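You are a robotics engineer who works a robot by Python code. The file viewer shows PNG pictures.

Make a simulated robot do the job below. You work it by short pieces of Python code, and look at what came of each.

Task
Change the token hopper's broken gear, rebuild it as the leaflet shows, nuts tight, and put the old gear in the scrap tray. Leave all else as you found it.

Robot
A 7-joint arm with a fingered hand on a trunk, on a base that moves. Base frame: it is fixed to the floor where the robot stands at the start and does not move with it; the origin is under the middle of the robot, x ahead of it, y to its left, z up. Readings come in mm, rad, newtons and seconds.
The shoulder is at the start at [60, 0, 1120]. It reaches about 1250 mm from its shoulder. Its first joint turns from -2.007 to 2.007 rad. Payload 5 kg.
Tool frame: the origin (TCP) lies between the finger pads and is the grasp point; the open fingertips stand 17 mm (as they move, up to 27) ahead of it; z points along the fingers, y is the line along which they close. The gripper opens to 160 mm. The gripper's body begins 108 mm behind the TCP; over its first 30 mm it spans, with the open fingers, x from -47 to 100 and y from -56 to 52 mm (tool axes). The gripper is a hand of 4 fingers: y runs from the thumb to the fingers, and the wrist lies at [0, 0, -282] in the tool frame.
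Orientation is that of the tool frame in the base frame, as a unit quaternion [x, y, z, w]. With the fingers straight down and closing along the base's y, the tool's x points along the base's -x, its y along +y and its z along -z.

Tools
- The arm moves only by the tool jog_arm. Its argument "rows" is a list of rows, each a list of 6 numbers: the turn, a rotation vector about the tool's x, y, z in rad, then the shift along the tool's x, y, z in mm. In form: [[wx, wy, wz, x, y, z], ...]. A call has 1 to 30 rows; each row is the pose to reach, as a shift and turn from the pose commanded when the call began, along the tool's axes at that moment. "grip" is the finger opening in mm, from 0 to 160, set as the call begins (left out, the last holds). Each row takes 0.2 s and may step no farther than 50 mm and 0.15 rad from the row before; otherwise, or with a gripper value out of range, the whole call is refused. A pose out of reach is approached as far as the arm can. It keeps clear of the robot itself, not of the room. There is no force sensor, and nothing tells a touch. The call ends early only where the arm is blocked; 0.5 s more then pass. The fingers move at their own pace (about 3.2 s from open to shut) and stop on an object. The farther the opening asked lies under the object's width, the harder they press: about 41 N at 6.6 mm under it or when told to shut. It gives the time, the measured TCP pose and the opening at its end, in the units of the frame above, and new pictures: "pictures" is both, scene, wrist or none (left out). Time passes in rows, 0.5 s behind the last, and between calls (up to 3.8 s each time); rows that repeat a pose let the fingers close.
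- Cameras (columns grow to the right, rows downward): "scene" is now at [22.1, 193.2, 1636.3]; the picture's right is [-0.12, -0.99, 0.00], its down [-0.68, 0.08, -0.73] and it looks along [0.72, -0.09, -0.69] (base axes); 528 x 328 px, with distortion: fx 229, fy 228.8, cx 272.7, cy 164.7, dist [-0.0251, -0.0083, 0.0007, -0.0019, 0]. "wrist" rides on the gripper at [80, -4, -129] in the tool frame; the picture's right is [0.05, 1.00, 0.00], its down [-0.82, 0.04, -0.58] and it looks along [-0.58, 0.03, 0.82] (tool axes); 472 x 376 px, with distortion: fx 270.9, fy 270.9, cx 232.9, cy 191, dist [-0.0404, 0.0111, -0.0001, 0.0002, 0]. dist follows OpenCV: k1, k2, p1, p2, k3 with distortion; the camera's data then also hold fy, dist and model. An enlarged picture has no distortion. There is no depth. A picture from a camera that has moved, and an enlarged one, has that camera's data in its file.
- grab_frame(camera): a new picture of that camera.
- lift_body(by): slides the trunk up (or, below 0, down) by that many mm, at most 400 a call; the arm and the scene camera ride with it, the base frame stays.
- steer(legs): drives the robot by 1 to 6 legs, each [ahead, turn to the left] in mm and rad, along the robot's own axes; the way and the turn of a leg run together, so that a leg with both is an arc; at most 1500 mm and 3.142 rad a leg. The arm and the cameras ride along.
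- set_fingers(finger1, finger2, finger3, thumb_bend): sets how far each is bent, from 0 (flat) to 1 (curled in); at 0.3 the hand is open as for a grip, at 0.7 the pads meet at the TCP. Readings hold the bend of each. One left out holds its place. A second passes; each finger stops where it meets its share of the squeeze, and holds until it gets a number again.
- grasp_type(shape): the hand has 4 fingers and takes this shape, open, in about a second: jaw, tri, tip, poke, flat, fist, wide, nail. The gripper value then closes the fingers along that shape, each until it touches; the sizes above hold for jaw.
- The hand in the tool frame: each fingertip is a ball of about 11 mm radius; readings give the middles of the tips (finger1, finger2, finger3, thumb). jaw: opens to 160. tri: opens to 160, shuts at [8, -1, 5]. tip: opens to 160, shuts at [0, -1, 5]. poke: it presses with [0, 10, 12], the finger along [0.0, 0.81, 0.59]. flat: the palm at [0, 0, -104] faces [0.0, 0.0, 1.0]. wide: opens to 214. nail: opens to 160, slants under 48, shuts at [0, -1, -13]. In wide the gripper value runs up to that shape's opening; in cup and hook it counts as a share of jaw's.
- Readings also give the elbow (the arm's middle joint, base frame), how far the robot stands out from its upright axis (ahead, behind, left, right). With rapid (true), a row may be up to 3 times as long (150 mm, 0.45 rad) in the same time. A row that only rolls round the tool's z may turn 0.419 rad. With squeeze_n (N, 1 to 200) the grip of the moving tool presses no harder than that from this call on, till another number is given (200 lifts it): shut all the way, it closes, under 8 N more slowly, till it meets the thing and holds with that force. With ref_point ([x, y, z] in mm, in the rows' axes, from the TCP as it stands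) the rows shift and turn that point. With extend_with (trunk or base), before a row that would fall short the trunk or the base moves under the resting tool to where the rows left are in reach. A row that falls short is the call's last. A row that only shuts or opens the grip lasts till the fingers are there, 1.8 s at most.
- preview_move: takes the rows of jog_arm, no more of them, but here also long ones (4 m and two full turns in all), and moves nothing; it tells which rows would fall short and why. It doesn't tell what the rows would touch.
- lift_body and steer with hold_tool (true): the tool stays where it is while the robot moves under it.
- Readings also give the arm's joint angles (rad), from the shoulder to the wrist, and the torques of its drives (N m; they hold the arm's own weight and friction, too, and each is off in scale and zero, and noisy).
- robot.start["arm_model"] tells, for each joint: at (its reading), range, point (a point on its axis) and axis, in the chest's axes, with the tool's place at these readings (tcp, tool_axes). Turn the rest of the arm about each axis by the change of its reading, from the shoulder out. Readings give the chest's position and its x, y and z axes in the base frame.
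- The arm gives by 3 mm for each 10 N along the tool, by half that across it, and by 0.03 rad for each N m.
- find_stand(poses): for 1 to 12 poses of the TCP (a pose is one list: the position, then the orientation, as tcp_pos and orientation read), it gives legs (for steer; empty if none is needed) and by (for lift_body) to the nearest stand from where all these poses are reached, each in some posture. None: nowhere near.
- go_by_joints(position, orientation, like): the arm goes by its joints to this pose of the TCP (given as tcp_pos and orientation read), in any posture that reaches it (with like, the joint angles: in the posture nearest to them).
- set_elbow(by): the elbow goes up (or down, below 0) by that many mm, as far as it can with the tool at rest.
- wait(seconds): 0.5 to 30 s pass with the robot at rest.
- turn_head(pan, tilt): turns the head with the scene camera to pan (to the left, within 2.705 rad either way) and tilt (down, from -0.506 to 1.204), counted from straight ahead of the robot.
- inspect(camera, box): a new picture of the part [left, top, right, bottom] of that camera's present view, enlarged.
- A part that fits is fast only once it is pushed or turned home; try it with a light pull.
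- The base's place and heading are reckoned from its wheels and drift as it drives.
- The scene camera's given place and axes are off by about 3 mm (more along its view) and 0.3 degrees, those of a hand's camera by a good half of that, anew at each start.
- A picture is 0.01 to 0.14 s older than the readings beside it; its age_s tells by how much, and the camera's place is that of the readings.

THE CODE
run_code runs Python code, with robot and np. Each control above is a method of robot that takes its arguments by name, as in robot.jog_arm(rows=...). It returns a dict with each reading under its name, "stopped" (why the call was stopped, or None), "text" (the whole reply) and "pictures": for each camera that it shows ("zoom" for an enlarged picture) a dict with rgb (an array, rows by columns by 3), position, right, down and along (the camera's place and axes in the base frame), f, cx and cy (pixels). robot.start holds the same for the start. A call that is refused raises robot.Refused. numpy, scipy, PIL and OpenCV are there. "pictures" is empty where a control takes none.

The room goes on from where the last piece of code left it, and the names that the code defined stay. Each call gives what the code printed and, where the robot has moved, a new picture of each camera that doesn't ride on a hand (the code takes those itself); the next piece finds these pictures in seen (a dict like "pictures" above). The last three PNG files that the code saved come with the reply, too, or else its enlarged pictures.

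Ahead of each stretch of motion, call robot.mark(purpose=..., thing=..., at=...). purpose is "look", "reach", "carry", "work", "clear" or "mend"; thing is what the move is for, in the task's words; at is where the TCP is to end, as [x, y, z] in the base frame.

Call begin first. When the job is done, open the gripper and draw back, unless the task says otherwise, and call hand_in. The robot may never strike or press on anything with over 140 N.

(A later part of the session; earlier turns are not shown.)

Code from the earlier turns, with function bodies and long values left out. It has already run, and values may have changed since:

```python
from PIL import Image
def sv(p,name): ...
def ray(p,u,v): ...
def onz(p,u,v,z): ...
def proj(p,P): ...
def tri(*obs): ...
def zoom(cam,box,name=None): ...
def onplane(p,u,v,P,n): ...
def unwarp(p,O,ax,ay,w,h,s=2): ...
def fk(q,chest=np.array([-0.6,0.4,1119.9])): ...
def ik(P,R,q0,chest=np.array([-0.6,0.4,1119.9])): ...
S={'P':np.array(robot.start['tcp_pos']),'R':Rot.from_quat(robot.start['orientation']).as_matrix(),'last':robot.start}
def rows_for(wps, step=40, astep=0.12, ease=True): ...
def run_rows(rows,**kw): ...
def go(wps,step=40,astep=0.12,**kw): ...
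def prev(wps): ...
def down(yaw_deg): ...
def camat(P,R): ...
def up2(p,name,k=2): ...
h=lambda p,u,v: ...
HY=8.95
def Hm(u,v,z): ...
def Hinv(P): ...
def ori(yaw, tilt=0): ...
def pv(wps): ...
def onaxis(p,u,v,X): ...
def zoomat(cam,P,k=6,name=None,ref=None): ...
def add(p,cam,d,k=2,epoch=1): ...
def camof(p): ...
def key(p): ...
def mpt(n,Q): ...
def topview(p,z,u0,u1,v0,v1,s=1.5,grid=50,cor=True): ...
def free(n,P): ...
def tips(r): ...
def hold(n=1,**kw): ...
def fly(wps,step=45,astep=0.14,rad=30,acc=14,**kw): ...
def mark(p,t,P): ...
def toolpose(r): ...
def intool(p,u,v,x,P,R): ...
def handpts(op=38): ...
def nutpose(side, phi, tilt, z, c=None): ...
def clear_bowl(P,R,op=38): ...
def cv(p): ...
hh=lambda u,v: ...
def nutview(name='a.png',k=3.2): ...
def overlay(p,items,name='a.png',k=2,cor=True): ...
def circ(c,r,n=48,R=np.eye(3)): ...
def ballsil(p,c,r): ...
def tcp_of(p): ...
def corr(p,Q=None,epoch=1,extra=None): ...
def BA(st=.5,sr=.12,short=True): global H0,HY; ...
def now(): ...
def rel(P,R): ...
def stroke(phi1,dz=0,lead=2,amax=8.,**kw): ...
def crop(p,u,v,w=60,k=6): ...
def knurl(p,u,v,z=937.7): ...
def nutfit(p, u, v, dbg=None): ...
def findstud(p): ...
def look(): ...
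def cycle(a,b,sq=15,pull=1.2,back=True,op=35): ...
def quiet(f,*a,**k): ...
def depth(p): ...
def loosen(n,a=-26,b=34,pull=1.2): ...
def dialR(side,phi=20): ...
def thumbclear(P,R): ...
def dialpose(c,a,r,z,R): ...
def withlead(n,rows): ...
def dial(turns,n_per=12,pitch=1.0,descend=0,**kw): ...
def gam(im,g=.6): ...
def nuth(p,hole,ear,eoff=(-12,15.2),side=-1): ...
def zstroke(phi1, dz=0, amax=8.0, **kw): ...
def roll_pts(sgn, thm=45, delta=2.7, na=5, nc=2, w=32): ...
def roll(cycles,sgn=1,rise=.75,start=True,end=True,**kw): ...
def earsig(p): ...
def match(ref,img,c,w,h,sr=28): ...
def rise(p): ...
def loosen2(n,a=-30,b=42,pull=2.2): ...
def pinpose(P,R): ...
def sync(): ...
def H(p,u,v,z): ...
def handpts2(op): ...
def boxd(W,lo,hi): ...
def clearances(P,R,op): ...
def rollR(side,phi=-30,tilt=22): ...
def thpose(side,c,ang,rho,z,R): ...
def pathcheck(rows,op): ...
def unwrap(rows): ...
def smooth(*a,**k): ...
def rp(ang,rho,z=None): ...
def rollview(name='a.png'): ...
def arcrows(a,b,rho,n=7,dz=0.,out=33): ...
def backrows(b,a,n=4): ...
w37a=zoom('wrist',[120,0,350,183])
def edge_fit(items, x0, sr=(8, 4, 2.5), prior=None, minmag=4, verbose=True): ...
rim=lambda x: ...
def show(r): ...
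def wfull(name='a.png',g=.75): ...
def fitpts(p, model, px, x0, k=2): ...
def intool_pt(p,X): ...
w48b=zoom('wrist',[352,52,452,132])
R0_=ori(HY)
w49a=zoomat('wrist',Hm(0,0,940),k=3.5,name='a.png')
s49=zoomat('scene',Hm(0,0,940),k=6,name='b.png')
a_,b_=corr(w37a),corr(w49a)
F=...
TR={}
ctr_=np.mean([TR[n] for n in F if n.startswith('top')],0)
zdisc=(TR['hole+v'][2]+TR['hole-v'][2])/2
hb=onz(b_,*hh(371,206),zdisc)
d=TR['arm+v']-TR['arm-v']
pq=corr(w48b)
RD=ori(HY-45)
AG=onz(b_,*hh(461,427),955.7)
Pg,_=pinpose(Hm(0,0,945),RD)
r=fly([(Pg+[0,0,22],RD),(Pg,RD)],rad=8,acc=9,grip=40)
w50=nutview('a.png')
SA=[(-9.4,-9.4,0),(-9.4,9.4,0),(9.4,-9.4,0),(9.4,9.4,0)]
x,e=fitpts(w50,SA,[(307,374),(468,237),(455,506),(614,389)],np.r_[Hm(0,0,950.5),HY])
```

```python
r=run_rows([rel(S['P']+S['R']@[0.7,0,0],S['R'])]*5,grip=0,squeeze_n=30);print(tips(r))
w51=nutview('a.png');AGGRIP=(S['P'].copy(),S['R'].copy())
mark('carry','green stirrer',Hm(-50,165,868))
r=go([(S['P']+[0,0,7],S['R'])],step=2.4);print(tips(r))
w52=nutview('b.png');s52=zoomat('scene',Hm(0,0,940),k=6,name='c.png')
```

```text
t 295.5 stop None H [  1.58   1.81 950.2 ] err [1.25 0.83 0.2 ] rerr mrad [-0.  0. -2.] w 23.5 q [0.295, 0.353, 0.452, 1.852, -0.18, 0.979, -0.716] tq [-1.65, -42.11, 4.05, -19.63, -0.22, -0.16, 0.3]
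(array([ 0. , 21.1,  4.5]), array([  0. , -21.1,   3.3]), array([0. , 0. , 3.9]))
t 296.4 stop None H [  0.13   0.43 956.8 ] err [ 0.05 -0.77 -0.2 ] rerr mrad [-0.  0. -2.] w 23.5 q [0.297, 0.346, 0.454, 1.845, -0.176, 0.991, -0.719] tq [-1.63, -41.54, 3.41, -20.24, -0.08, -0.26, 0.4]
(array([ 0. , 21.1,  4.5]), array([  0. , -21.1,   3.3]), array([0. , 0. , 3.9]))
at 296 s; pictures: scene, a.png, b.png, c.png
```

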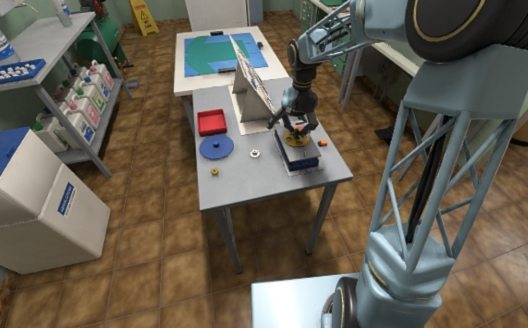

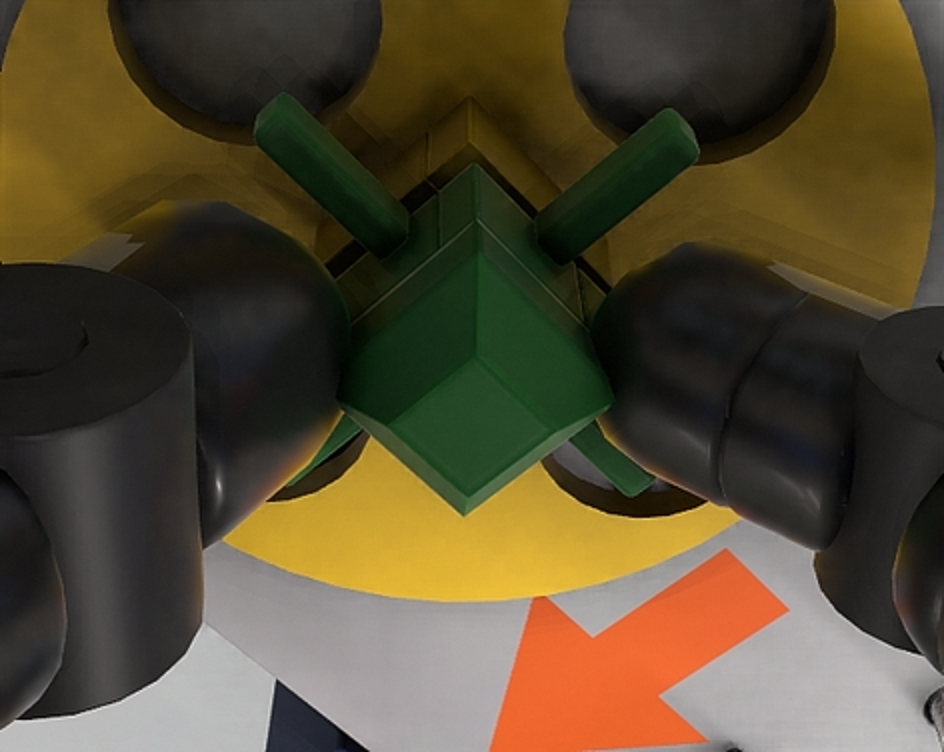

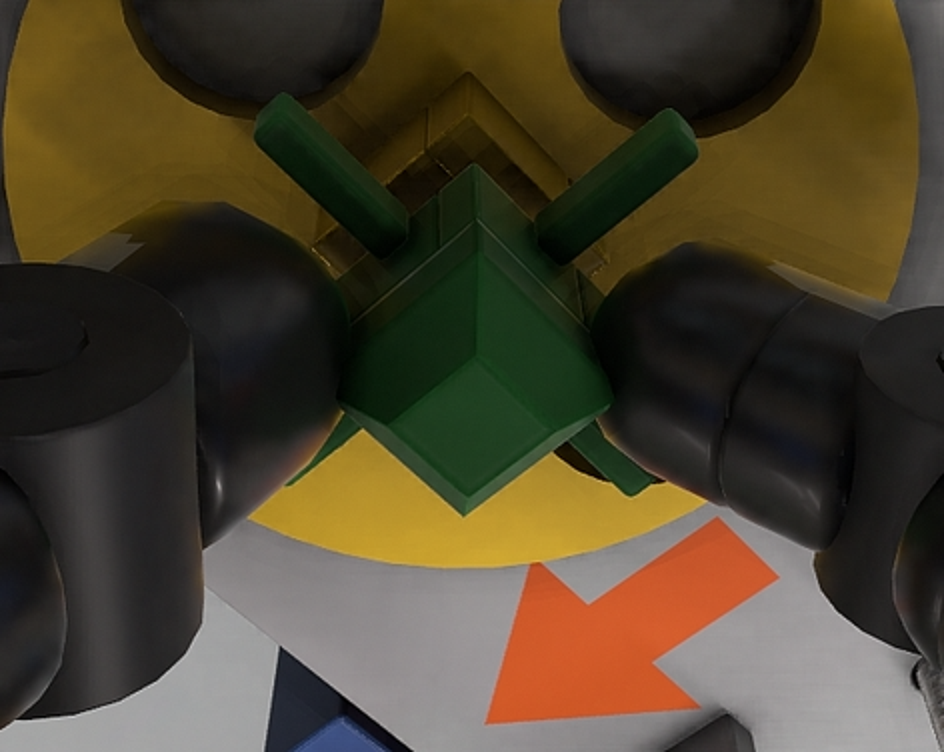

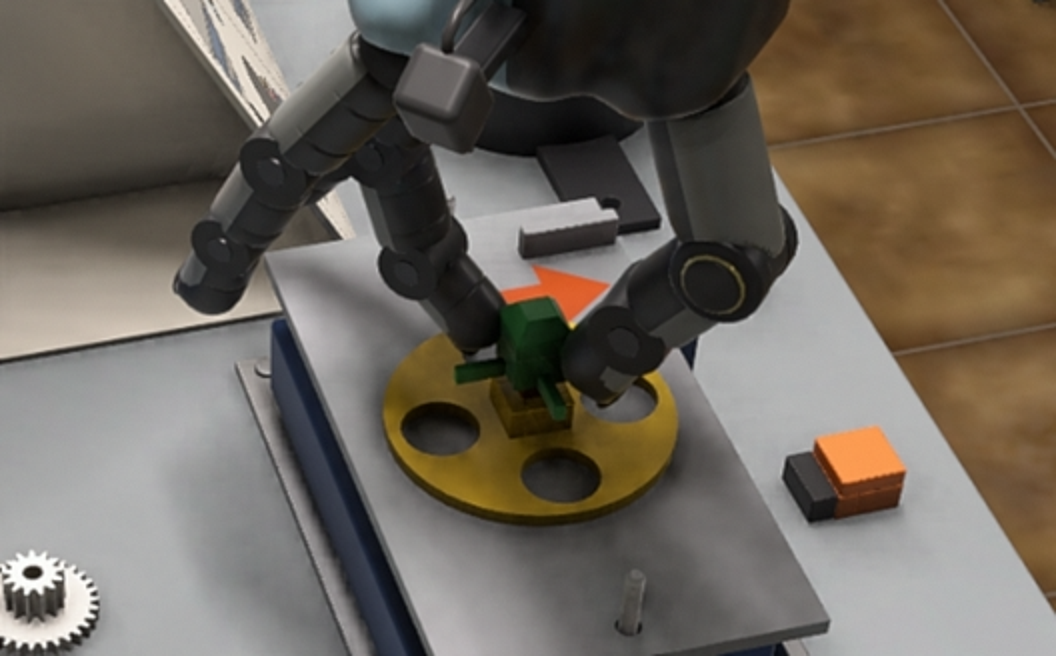

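```python
AP=(-100,245)
Pd,_=pinpose(Hm(*AP,864),RD)
r=fly([(S['P']+[0,0,32],S['R']),(Hm(-50,130,975),RD),(Pd+[0,0,45],RD),(Pd,RD)],step=40,rad=18,acc=7)
mark('clear','green stirrer',S['P']+[0,0,60])
r=hold(2,grip=40);print(tips(r));AGPARK=(S['P'].copy(),S['R'].copy())
w53=nutview('a.png');print(tcp_of(w53)[0]-S['P'])
s53=zoomat('scene',Hm(0,0,930),k=6,name='c.png')
```

```text
t 299.8 stop None H [-97.17 245.58 871.5 ] err [2.11 0.22 2.5 ] rerr mrad [ 0. -0. -2.] w 23.5 q [-0.056, 0.353, 0.552, 2.089, -0.262, 0.766, -0.18] tq [-0.95, -38.53, 4.32, -16.85, -0.06, -0.23, 0.14]
t 301.7 stop None H [-96.98 245.54 871.6 ] err [2.31 0.22 2.6 ] rerr mrad [ 0. -0. -2.] w 39.5 q [-0.056, 0.353, 0.552, 2.089, -0.26, 0.766, -0.18] tq [-1.79, -37.04, 3.18, -16.03, -0.3, -0.22, 0.27]
(array([-0.3, 30.8,  5.9]), array([ -0.1, -33.5,   4.8]), array([-0.2 , -1.35,  5.35]))
[0.34 0.88 1.07]
at 302 s; pictures: scene, a.png, c.png
```

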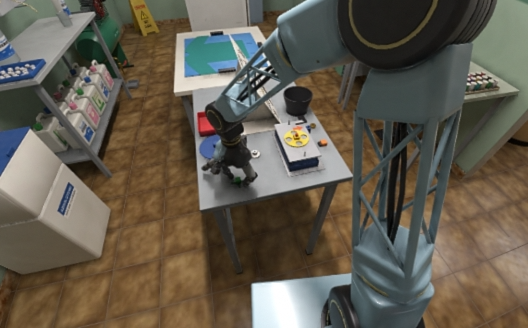

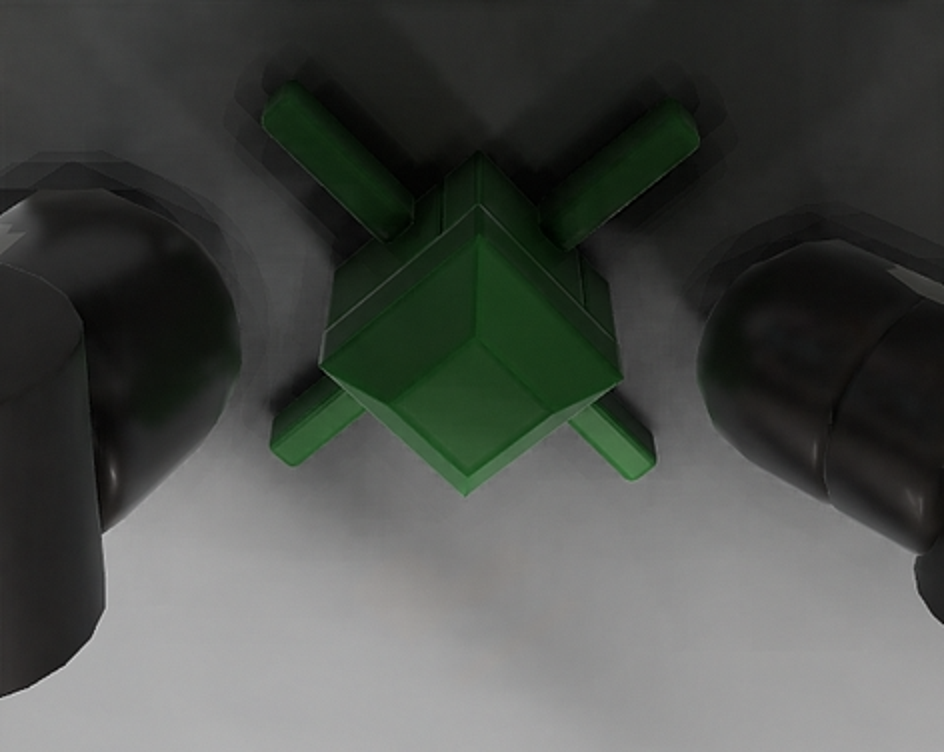

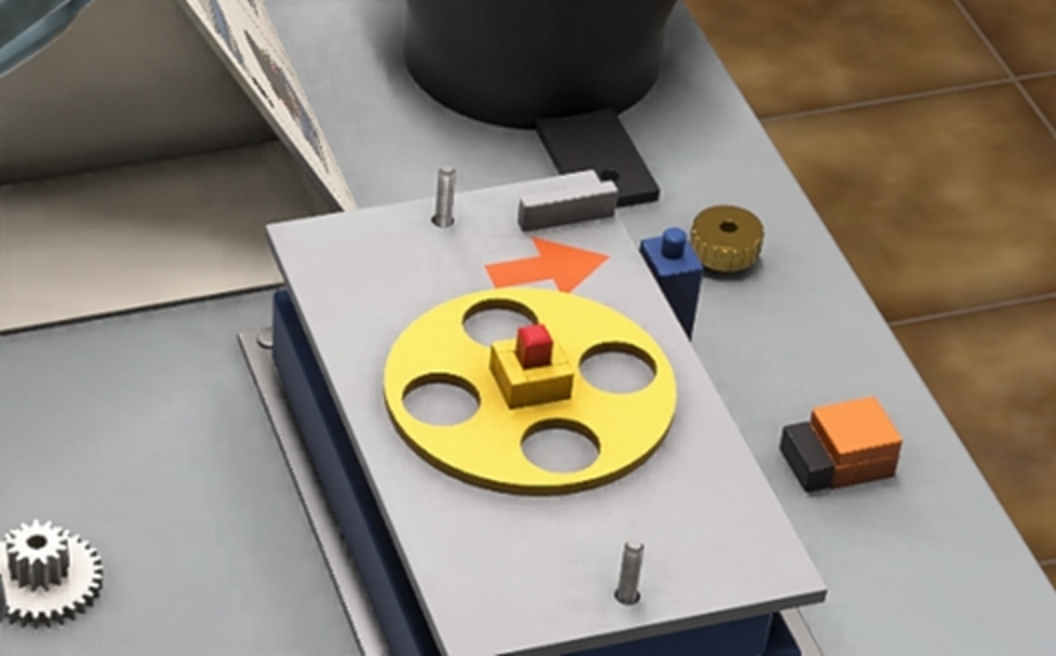

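```python
Pg,_=pinpose(Hm(0,0,934.5),R0_);mark('reach','yellow disc',Pg)
r=fly([(S['P']+[0,0,70],S['R']),(Hm(-40,110,990),ori(HY-20)),(Pg+[0,0,48],R0_),(Pg+[0,0,20],R0_)],step=42,rad=22,acc=10,grip=32)
w54=nutview('a.png');print(tcp_of(w54)[0]-S['P'])
```

```text
t 304.6 stop None H [ -0.03   3.1  960.2 ] err [-0.38  2.06  0.7 ] rerr mrad [ 6.  2. -5.] w 32.0 q [0.393, 0.361, 0.574, 1.843, -0.22, 1.005, -1.463] tq [-1.52, -40.93, 3.95, -18.89, -0.24, -0.06, 0.27]
[0.38 0.76 0.67]
at 305 s; pictures: scene, a.png
```

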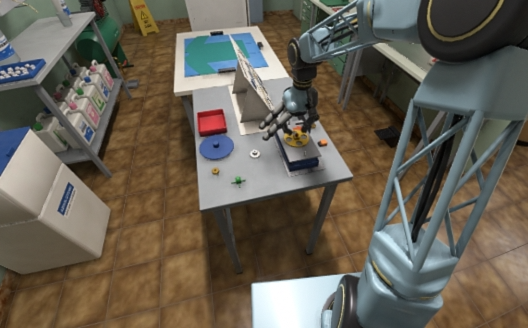

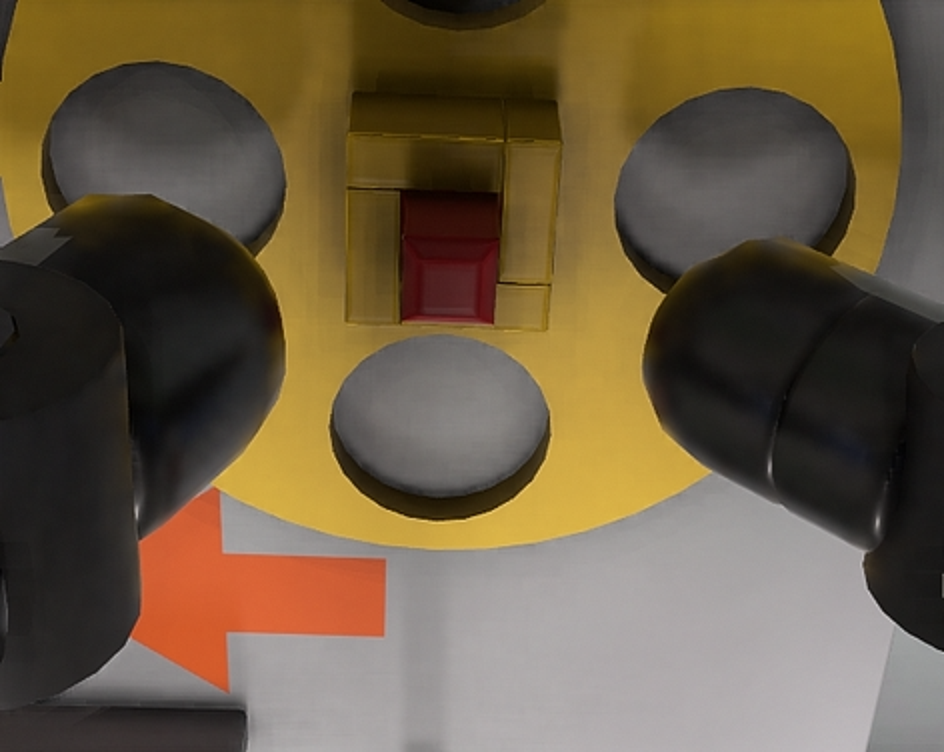

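```python
def discmodel(x,rh=12.,ph=30.3,rd=46.):
    out=[circ(x[:3],rd,120)]
    for k in range(4):
        a=np.radians(x[3]+90*k);out.append(circ(x[:3]+ph*np.array([np.cos(a),np.sin(a),0]),rh,30))
    return out
fn=lambda x:discmodel(x[:4],x[4],x[5],x[6])
w54f=wfull(None)
xd=edge_fit([(corr(w49a),fn),(corr(w54),fn)],np.r_[Hm(0,0,920.5),HY,12,30.3,46],sr=(7,3,2))
xd2=edge_fit([(corr(w37a),fn),(corr(w49a),fn),(corr(w54),fn),(corr(w50),fn)],xd,sr=(7,3,2));print(Hinv(xd2[:3]))
DD=xd2[4:]
x=edge_fit([(corr(w54),lambda x:discmodel(x,*DD))],xd2[:4],sr=(7,3,2));print(Hinv(x[:3]),intool_pt(w54,x[:3]))
q=corr(w54);cs=[onz(q,*hh(*a),x[2]) for a in[(353,92),(557,101)]];print([Hinv(c)-Hinv(x[:3]) for c in cs]);ht=onaxis(q,*hh(348,133),cs[0])[2];print('hub top',ht-x[2])
cs=np.array([onz(q,*hh(*a),ht) for a in[(348,133),(562,142),(346,323),(549,330)]]);print([Hinv(c)-Hinv(x[:3]) for c in cs])
sh=onz(q,*hh(403,189),ht);print(Hinv(sh)-Hinv(x[:3]),Hinv(onz(q,*hh(499,193),ht))-Hinv(x[:3]),'shaft shoulder',onaxis(q,*hh(402,237),sh)[2]-x[2],'top',onaxis(q,*hh(449,287),x[:3])[2]-x[2])
overlay(w54,[(l,(0,255,0)) for l in discmodel(x,*DD)])
```

```text
fit [522.7   41.45 918.19   9.79  12.36  30.57  47.27] n [103, 77] med 0.62
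fit [521.4   41.35 921.44  11.09  12.52  29.8   46.4 ] n [154, 99, 82, 44] med 0.8
[  0.91  -0.36 921.44]
fit [519.67  41.86 923.66   9.48] n [132] med 0.27
[ -0.71   0.43 923.66] [ 1.22 -1.5  36.5 ]
[array([-10.27, -10.22,   0.  ]), array([-10.26,  10.29,   0.  ])]
hub top 10.22099847022605
[array([-10.27, -10.19,  10.22]), array([-10.28,  10.29,  10.22]), array([ 10.43, -10.26,  10.22]), array([10.32, 10.57, 10.22])]
[-4.71 -4.8  10.22] [-4.71  4.56 10.22] shaft shoulder 20.556935673472026 top 21.108330527076873
at 305 s; pictures: a.png
```

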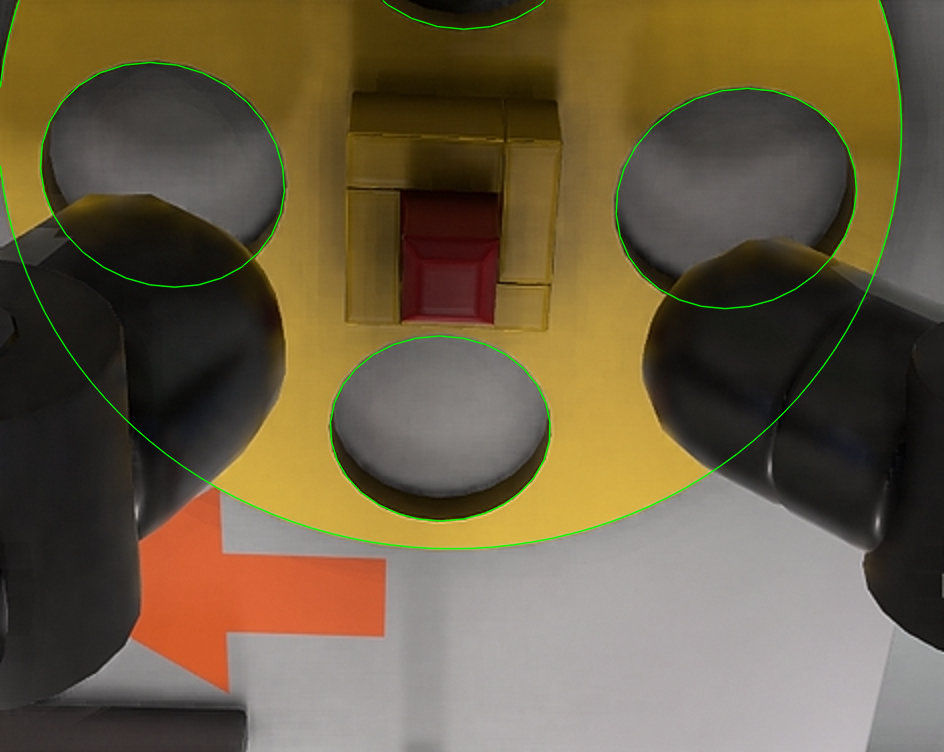

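```python
DD=DD*1.016
r=fly([(S['P']+S['R']@[0,-0.8,19],S['R'])],acc=7)
w55=nutview('a.png')
r=hold(2,grip=0,squeeze_n=18);print(tips(r))
w56=nutview('b.png');s56=zoomat('scene',Hm(0,0,930),k=6,name='c.png')
```

```text
t 305.7 stop None H [  0.94   1.01 940.8 ] err [0.79 0.95 0.3 ] rerr mrad [ 8.  3. -7.] w 32.0 q [0.387, 0.38, 0.565, 1.862, -0.234, 0.969, -1.454] tq [-1.73, -41.07, 5.22, -17.81, -0.17, -0.25, 0.32]
t 307.6 stop None H [  1.05   1.7  945.6 ] err [0.79 1.65 5.1 ] rerr mrad [ 8.  1. -7.] w 13.9 q [0.389, 0.379, 0.567, 1.859, -0.23, 0.972, -1.456] tq [0.35, -35.87, 2.98, -15.93, -0.47, -0.19, 0.33]
(array([-0.2, 10.6,  4.1]), array([  0.9, -15.9,   1.5]), array([ 0.35, -2.65,  2.8 ]))
at 308 s; pictures: scene, a.png, b.png, c.png
```

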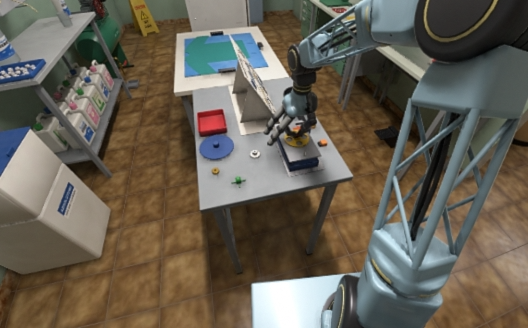

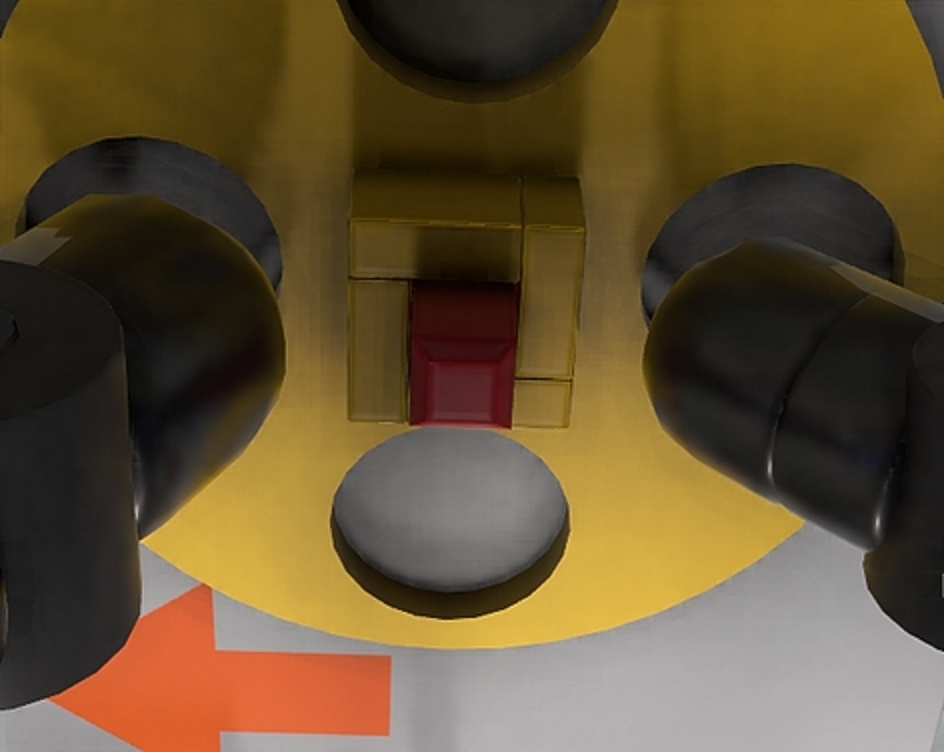

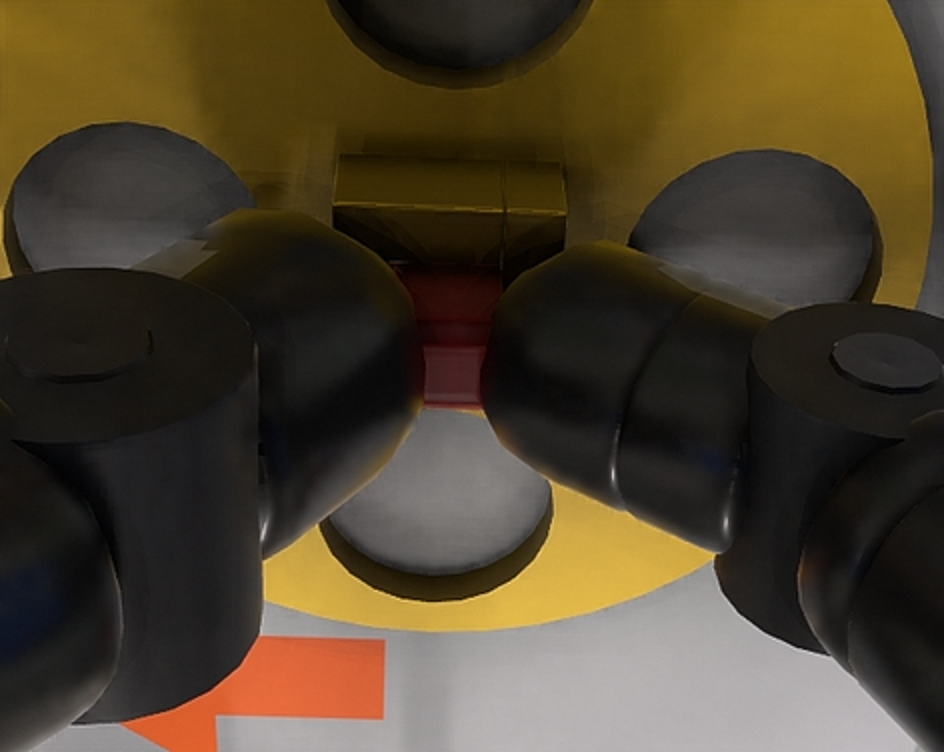

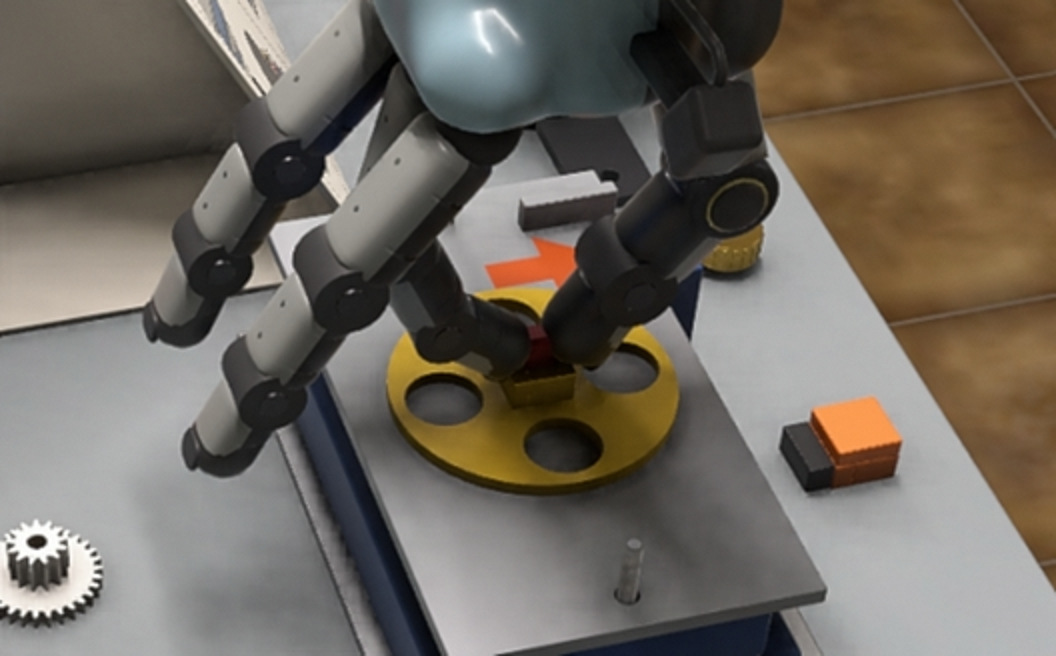

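```python
mark('mend','yellow disc',S['P']+[0,0,20])
r=run_rows(withlead(3,smooth([(S['P']+[0,0,22],S['R'])],acc=8)),grip=40)
r=robot.grasp_type(shape='nail');S['last']=r;print(r['fingertips'],r['bend'])
r=hold(1,grip=34);print(r['fingertips'],r['bend'])
if r['gripper_width']>38: r=hold(1,grip=34);print(r['fingertips'],r['bend'])
w57=wfull('a.png');s57=zoomat('scene',Hm(0,0,950),k=6,name='b.png')
```

```text
t 309.8 stop None H [  0.31   0.3  964.8 ] err [0.29 0.15 2.3 ] rerr mrad [ 6.  0. -7.] w 40.0 q [0.414, 0.361, 0.597, 1.84, -0.229, 1.011, -1.457] tq [-1.86, -38.29, 4.05, -18.93, -0.22, 0.03, 0.27]
[[30.1, 123.6, -13.8], [-0.2, 90.0, 6.9], [-30.0, 124.9, -15.3], [0.0, -87.5, 6.3]] [0.02, 0.3, 0.01, 0.31]
t 313.6 stop None H [  0.53   0.37 964.3 ] err [0.49 0.25 1.8 ] rerr mrad [ 6.  2. -7.] w 41.7 q [0.414, 0.363, 0.597, 1.84, -0.229, 1.011, -1.457] tq [-1.84, -40.53, 4.26, -19.12, -0.2, -0.11, 0.28]
[[30.1, 123.6, -13.8], [0.3, 27.5, -12.5], [-29.9, 119.3, -11.2], [0.5, -34.7, -13.0]] [0.01, 0.67, 0.04, 0.5]
t 314.3 stop None H [  0.53   0.37 964.3 ] err [0.49 0.25 1.8 ] rerr mrad [ 6.  2. -7.] w 34.0 q [0.414, 0.363, 0.597, 1.84, -0.229, 1.011, -1.457] tq [-1.17, -41.05, 3.89, -19.27, -0.15, -0.02, 0.39]
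[[29.9, 122.2, -12.4], [0.3, 27.5, -12.5], [-29.9, 121.8, -12.3], [0.6, -30.6, -14.1]] [0.03, 0.67, 0.03, 0.51]
at 314 s; pictures: scene, a.png, b.png
```

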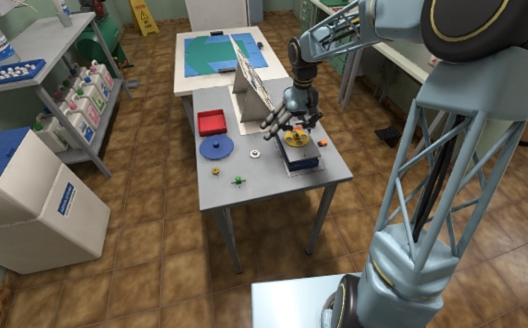

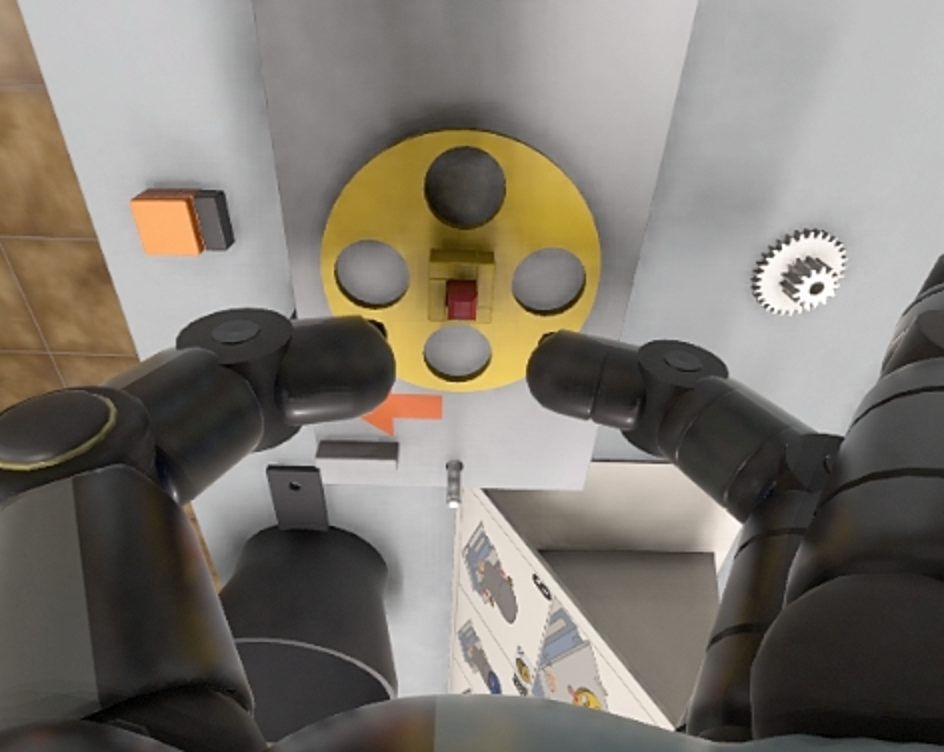

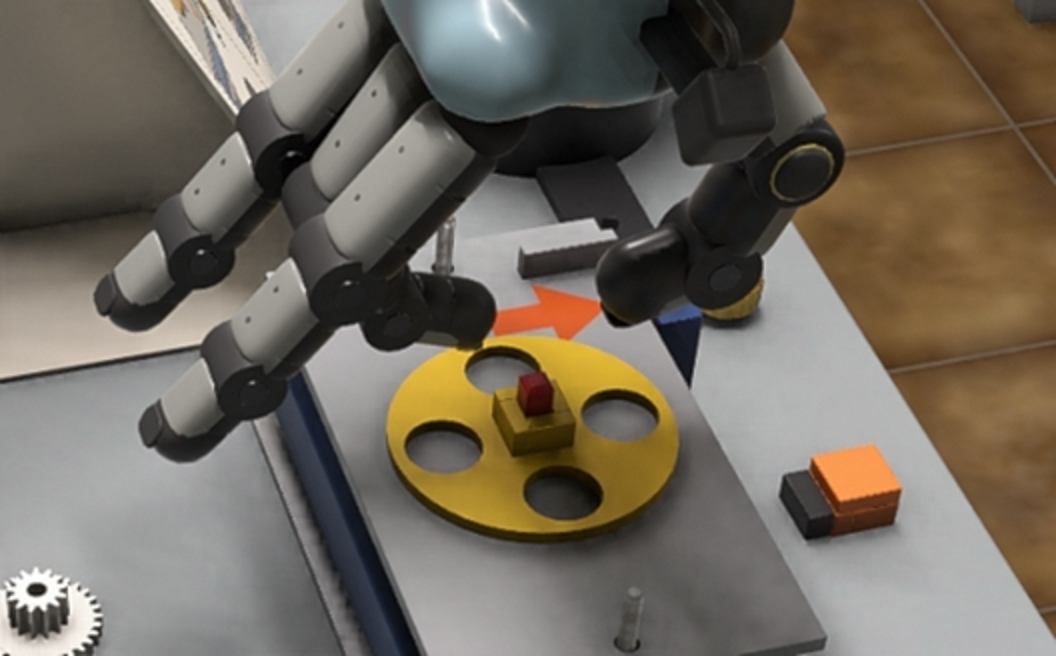

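```python
w57a=zoom('wrist',[165,120,295,224]);Image.fromarray(gam(w57a['rgb'],.55)).resize((944,752),Image.BICUBIC).save('a.png')
Image.fromarray(gam(s57['rgb'][90:200,170:350],.6)).resize((1080,660),Image.BICUBIC).save('b.png')
print(intool_pt(w57,Hm(0,0,921)))
x=edge_fit([(corr(w57a),lambda x:discmodel(x,*DD))],np.r_[Hm(0,0,921),HY],sr=(12,5,2));print(Hinv(x[:3]),intool_pt(w57a,x[:3]))
```

```text
[-1.33  0.8  42.68]
fit [519.48  39.58 921.22   9.46] n [119] med 0.25
[ -1.28  -1.79 921.22] [-0.07 -1.   42.45]
at 314 s; pictures: a.png, b.png
```

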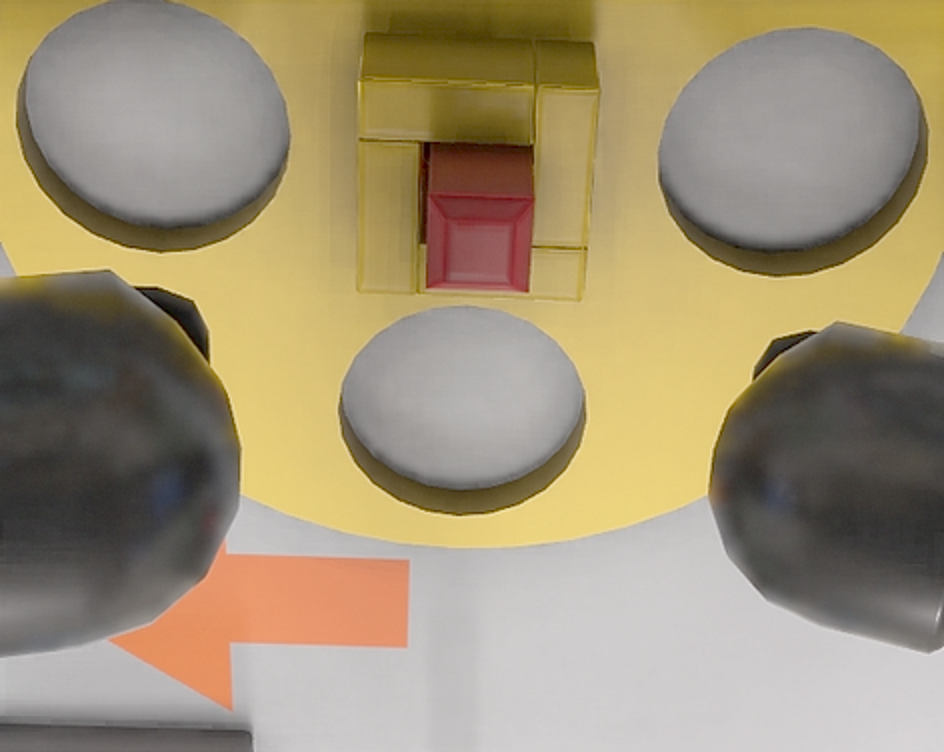

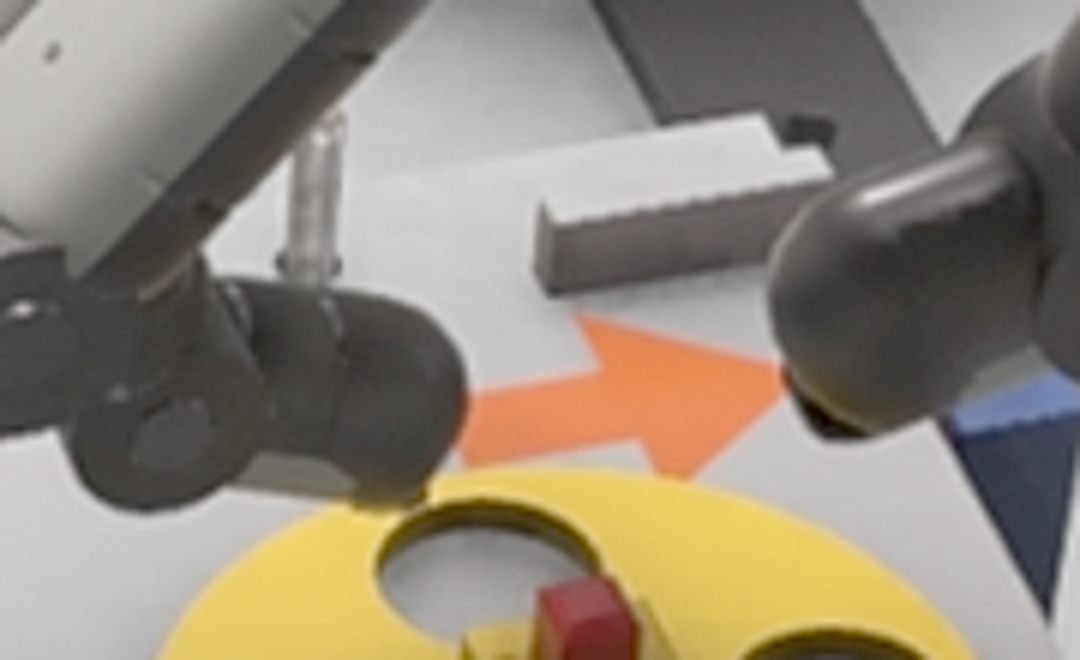

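```python
r=fly([(S['P']+S['R']@[0,-0.3,43.3],S['R'])],step=20,acc=7,grip=29);print(tips(r))
w58=nutview('a.png')
x=edge_fit([(corr(w58),lambda x:discmodel(x,*DD))],np.r_[x],sr=(12,5,2));print(Hinv(x[:3]),intool_pt(w58,x[:3]))
```

```text
t 315.7 stop None H [  2.19   0.6  920.7 ] err [2.04 1.05 1.5 ] rerr mrad [ 8.  3. -7.] w 28.0 q [0.393, 0.41, 0.576, 1.88, -0.264, 0.93, -1.428] tq [-1.42, -42.77, 3.49, -18.41, -0.31, -0.21, 0.25]
(array([ -0.1,  24.7, -11. ]), array([  0.4, -27.2, -13.9]), array([  0.15,  -1.25, -12.45]))
fit [520.85  40.22 921.26   9.45] n [87] med 0.29
[  0.18  -1.38 921.26] [ 0.72 -0.78 -1.74]
at 316 s; pictures: scene, a.png
```

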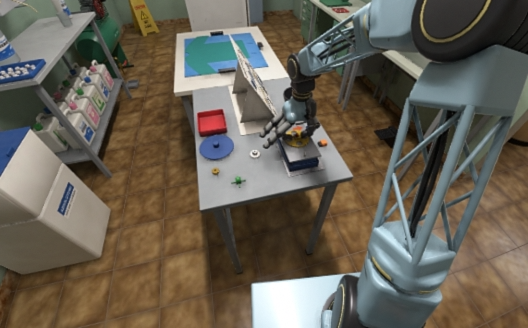

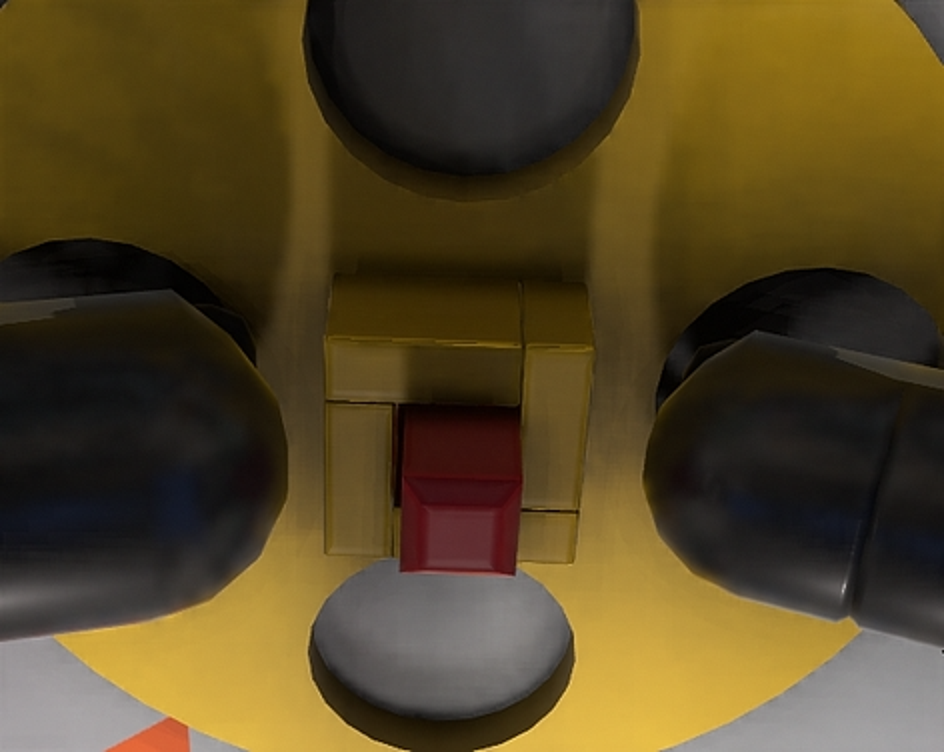

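```python
r=run_rows([rel(S['P']+[0,0,1.2],S['R'])]*2)
r=hold(2,grip=0,squeeze_n=12);print(tips(r))
w59=nutview('a.png');s59=zoomat('scene',Hm(0,0,930),k=6,name='b.png')
x=edge_fit([(corr(w59),lambda x:discmodel(x,*DD))],np.r_[x],sr=(12,5,2));print(Hinv(x[:3]),intool_pt(w59,x[:3]))
```

```text
t 316.1 stop None H [  2.09   0.01 920.8 ] err [2.04 0.45 0.4 ] rerr mrad [ 6.  2. -7.] w 28.0 q [0.394, 0.408, 0.576, 1.88, -0.264, 0.932, -1.429] tq [-0.44, -43.55, 4.71, -18.22, -0.15, 0.05, 0.27]
t 317.6 stop None H [  2.19  -0.01 920.8 ] err [2.14 0.45 0.4 ] rerr mrad [ 6.  2. -7.] w 16.1 q [0.393, 0.408, 0.576, 1.88, -0.264, 0.932, -1.428] tq [-1.0, -43.36, 4.44, -18.36, -0.12, -0.04, 0.42]
(array([  0.1,  16.5, -11.9]), array([ -0.5, -21.6, -15.1]), array([ -0.2 ,  -2.55, -13.5 ]))
fit [520.65  40.05 922.     9.3 ] n [75] med 0.42
[ -0.04  -1.52 922.  ] [ 0.33 -0.92 -0.89]
at 318 s; pictures: scene, a.png, b.png
```

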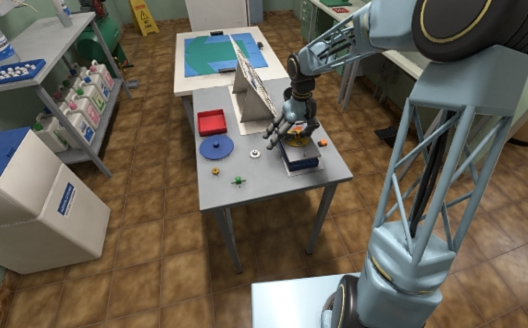

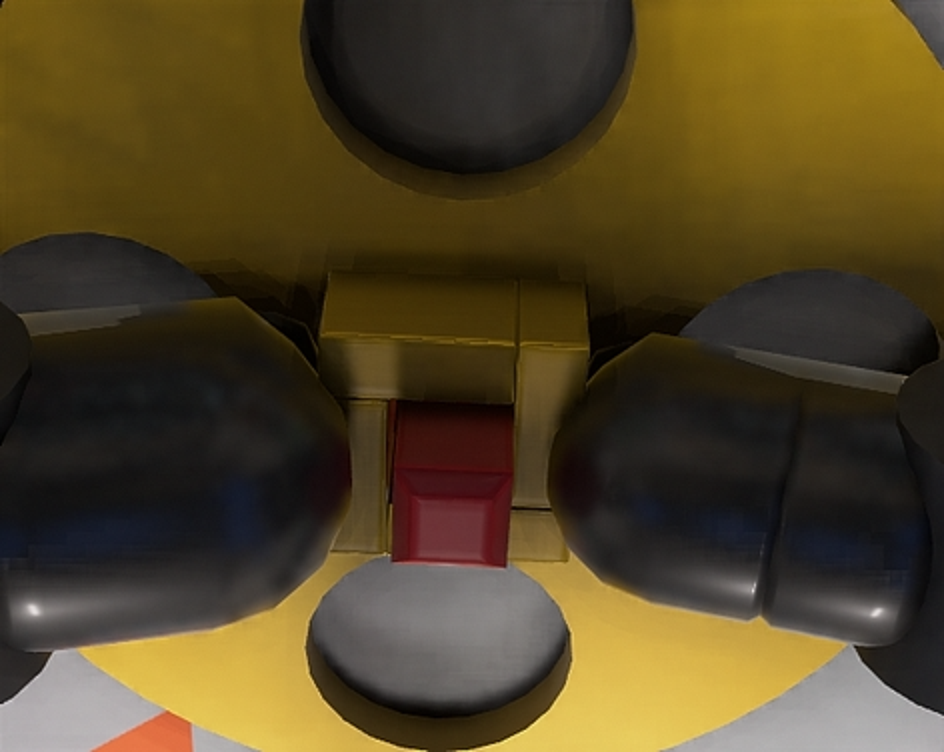

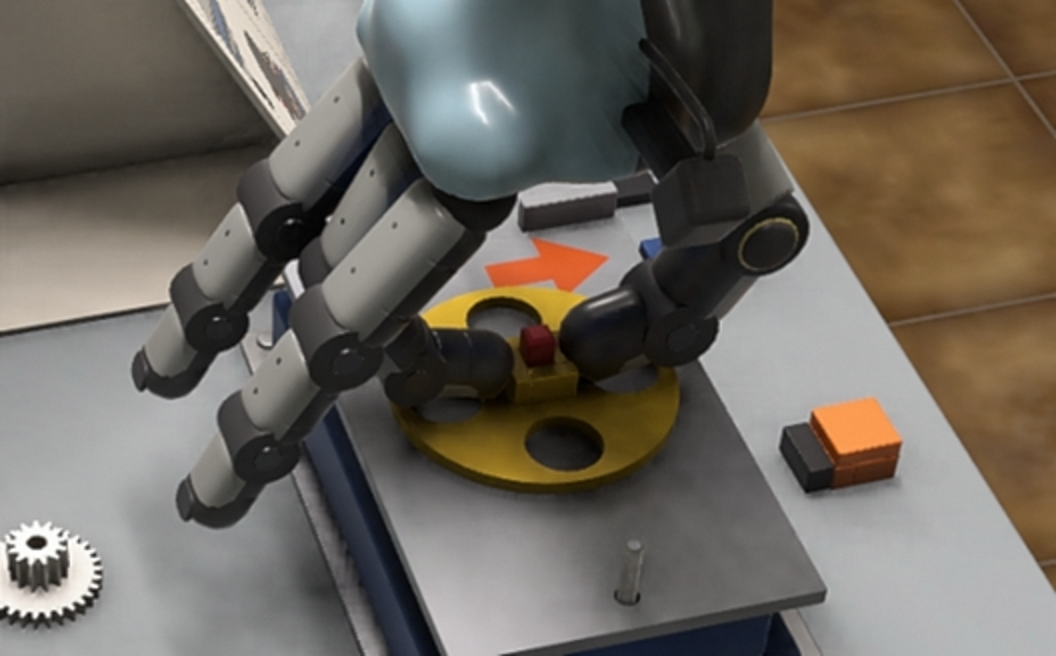

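```python
DISCGRIP=(S['P'].copy(),S['R'].copy());DISC_IN=intool_pt(w59,x[:3])
mark('carry','yellow disc',Hm(-70,150,854))
r=fly([(S['P']+[0,0,34],S['R'])],step=7,acc=3);print(tips(r))
w60=nutview('a.png');s60=zoomat('scene',Hm(0,0,940),k=6,name='b.png')
x2=edge_fit([(corr(w60),lambda x:discmodel(x,*DD))],np.r_[x[:2],x[2]+34,x[3]],sr=(12,5,2));print(Hinv(x2[:3]),intool_pt(w60,x2[:3]))
```

```text
t 319.5 stop None H [  0.25   1.73 954.9 ] err [-0.06  1.85  0.5 ] rerr mrad [ 8.  3. -7.] w 15.8 q [0.407, 0.372, 0.59, 1.848, -0.234, 0.995, -1.452] tq [-1.53, -40.5, 4.05, -19.79, -0.24, 0.06, 0.26]
(array([  0.1,  16.5, -11.9]), array([ -0.5, -21.6, -15.1]), array([ -0.2 ,  -2.55, -13.5 ]))
fit [520.4   40.95 955.09   8.91] n [59] med 0.55
[ -0.14  -0.58 955.09] [ 0.13 -0.74 -0.28]
at 320 s; pictures: scene, a.png, b.png
```

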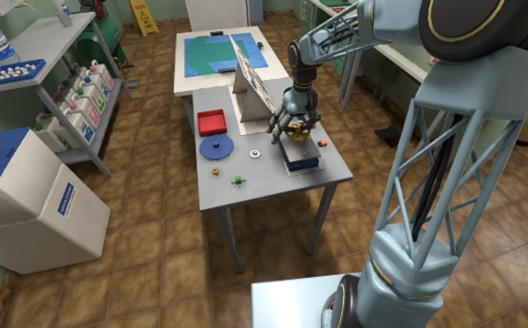

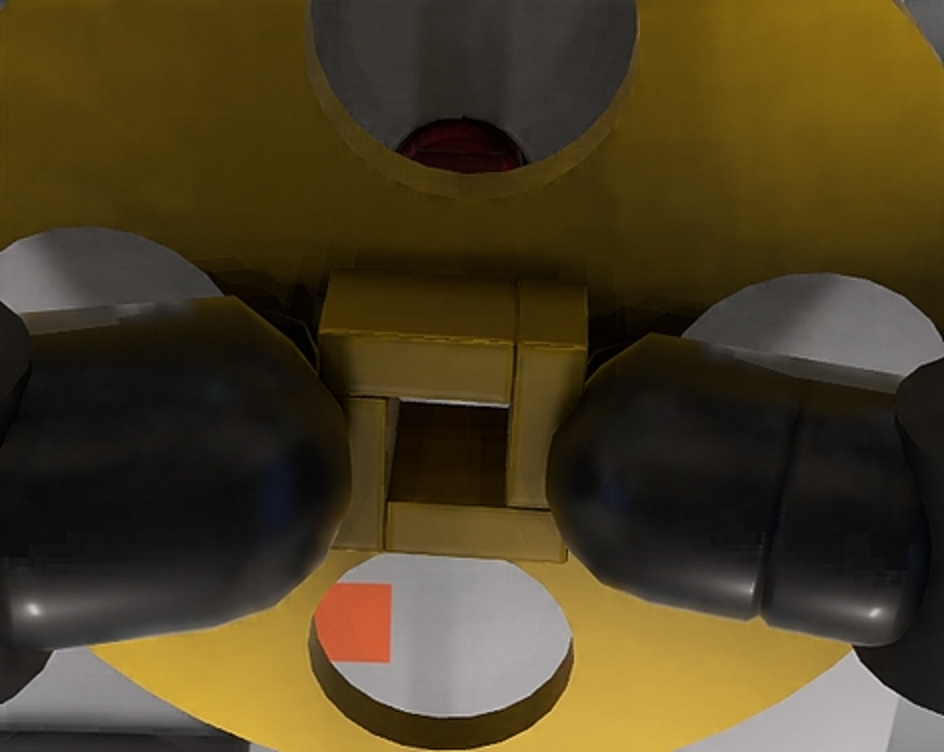

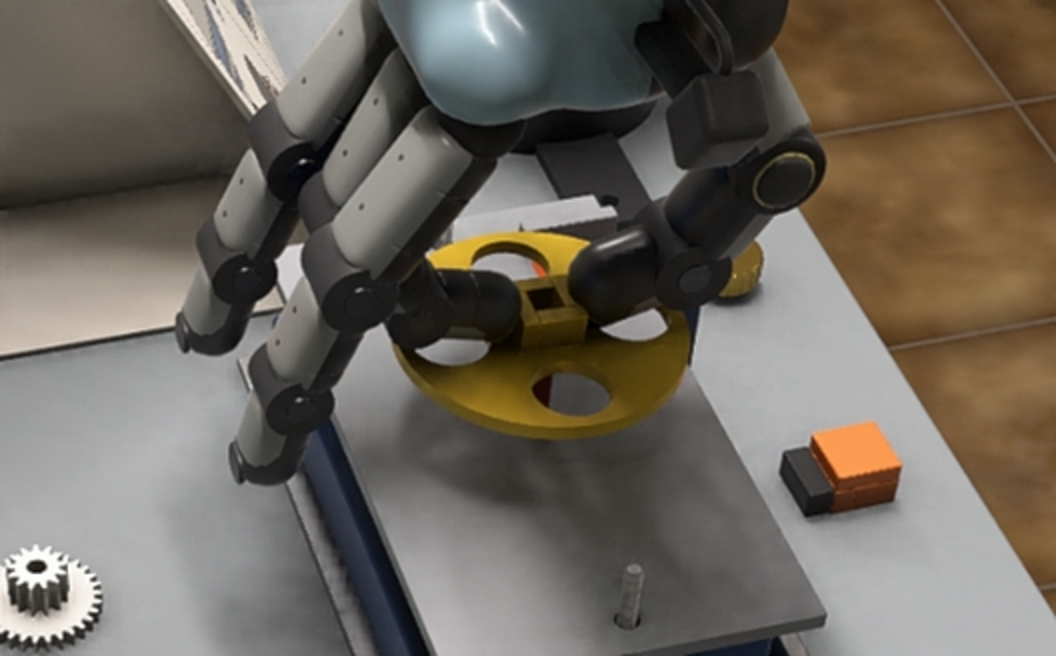

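```python
RP=ori(HY-30);Pd=Hm(-80,157,853.8)
r=fly([(S['P']+[0,0,14],S['R']),(Hm(-60,125,962),ori(HY-22)),(Pd+[0,0,50],RP),(Pd,RP)],step=35,rad=18,acc=6);print(tips(r))
w61=nutview('a.png');s61=zoomat('scene',Hm(-60,190,870),k=5,name='b.png')
x2=edge_fit([(corr(w61),lambda x:discmodel(x,*DD))],np.r_[tcp_of(w61)[0]+[0,0,.5],HY-30],sr=(12,5,2));print(Hinv(x2[:3]),intool_pt(w61,x2[:3]))
```

```text
t 322.5 stop None H [-78.37 158.29 859.6 ] err [1.39 1.54 5.8 ] rerr mrad [28. -5. -3.] w 15.7 q [0.11, 0.354, 0.532, 2.119, -0.236, 0.712, -0.639] tq [-3.97, -29.79, 4.06, -10.41, -0.2, -0.09, 0.25]
(array([  0.1,  16.5, -11.9]), array([ -0.5, -21.6, -15.1]), array([ -0.2 ,  -2.55, -13.5 ]))
fit [417.75 183.8  858.46 -22.59] n [57] med 0.52
[-77.9  157.2  858.46] [-0.43  0.06  1.11]
at 323 s; pictures: scene, a.png, b.png
```

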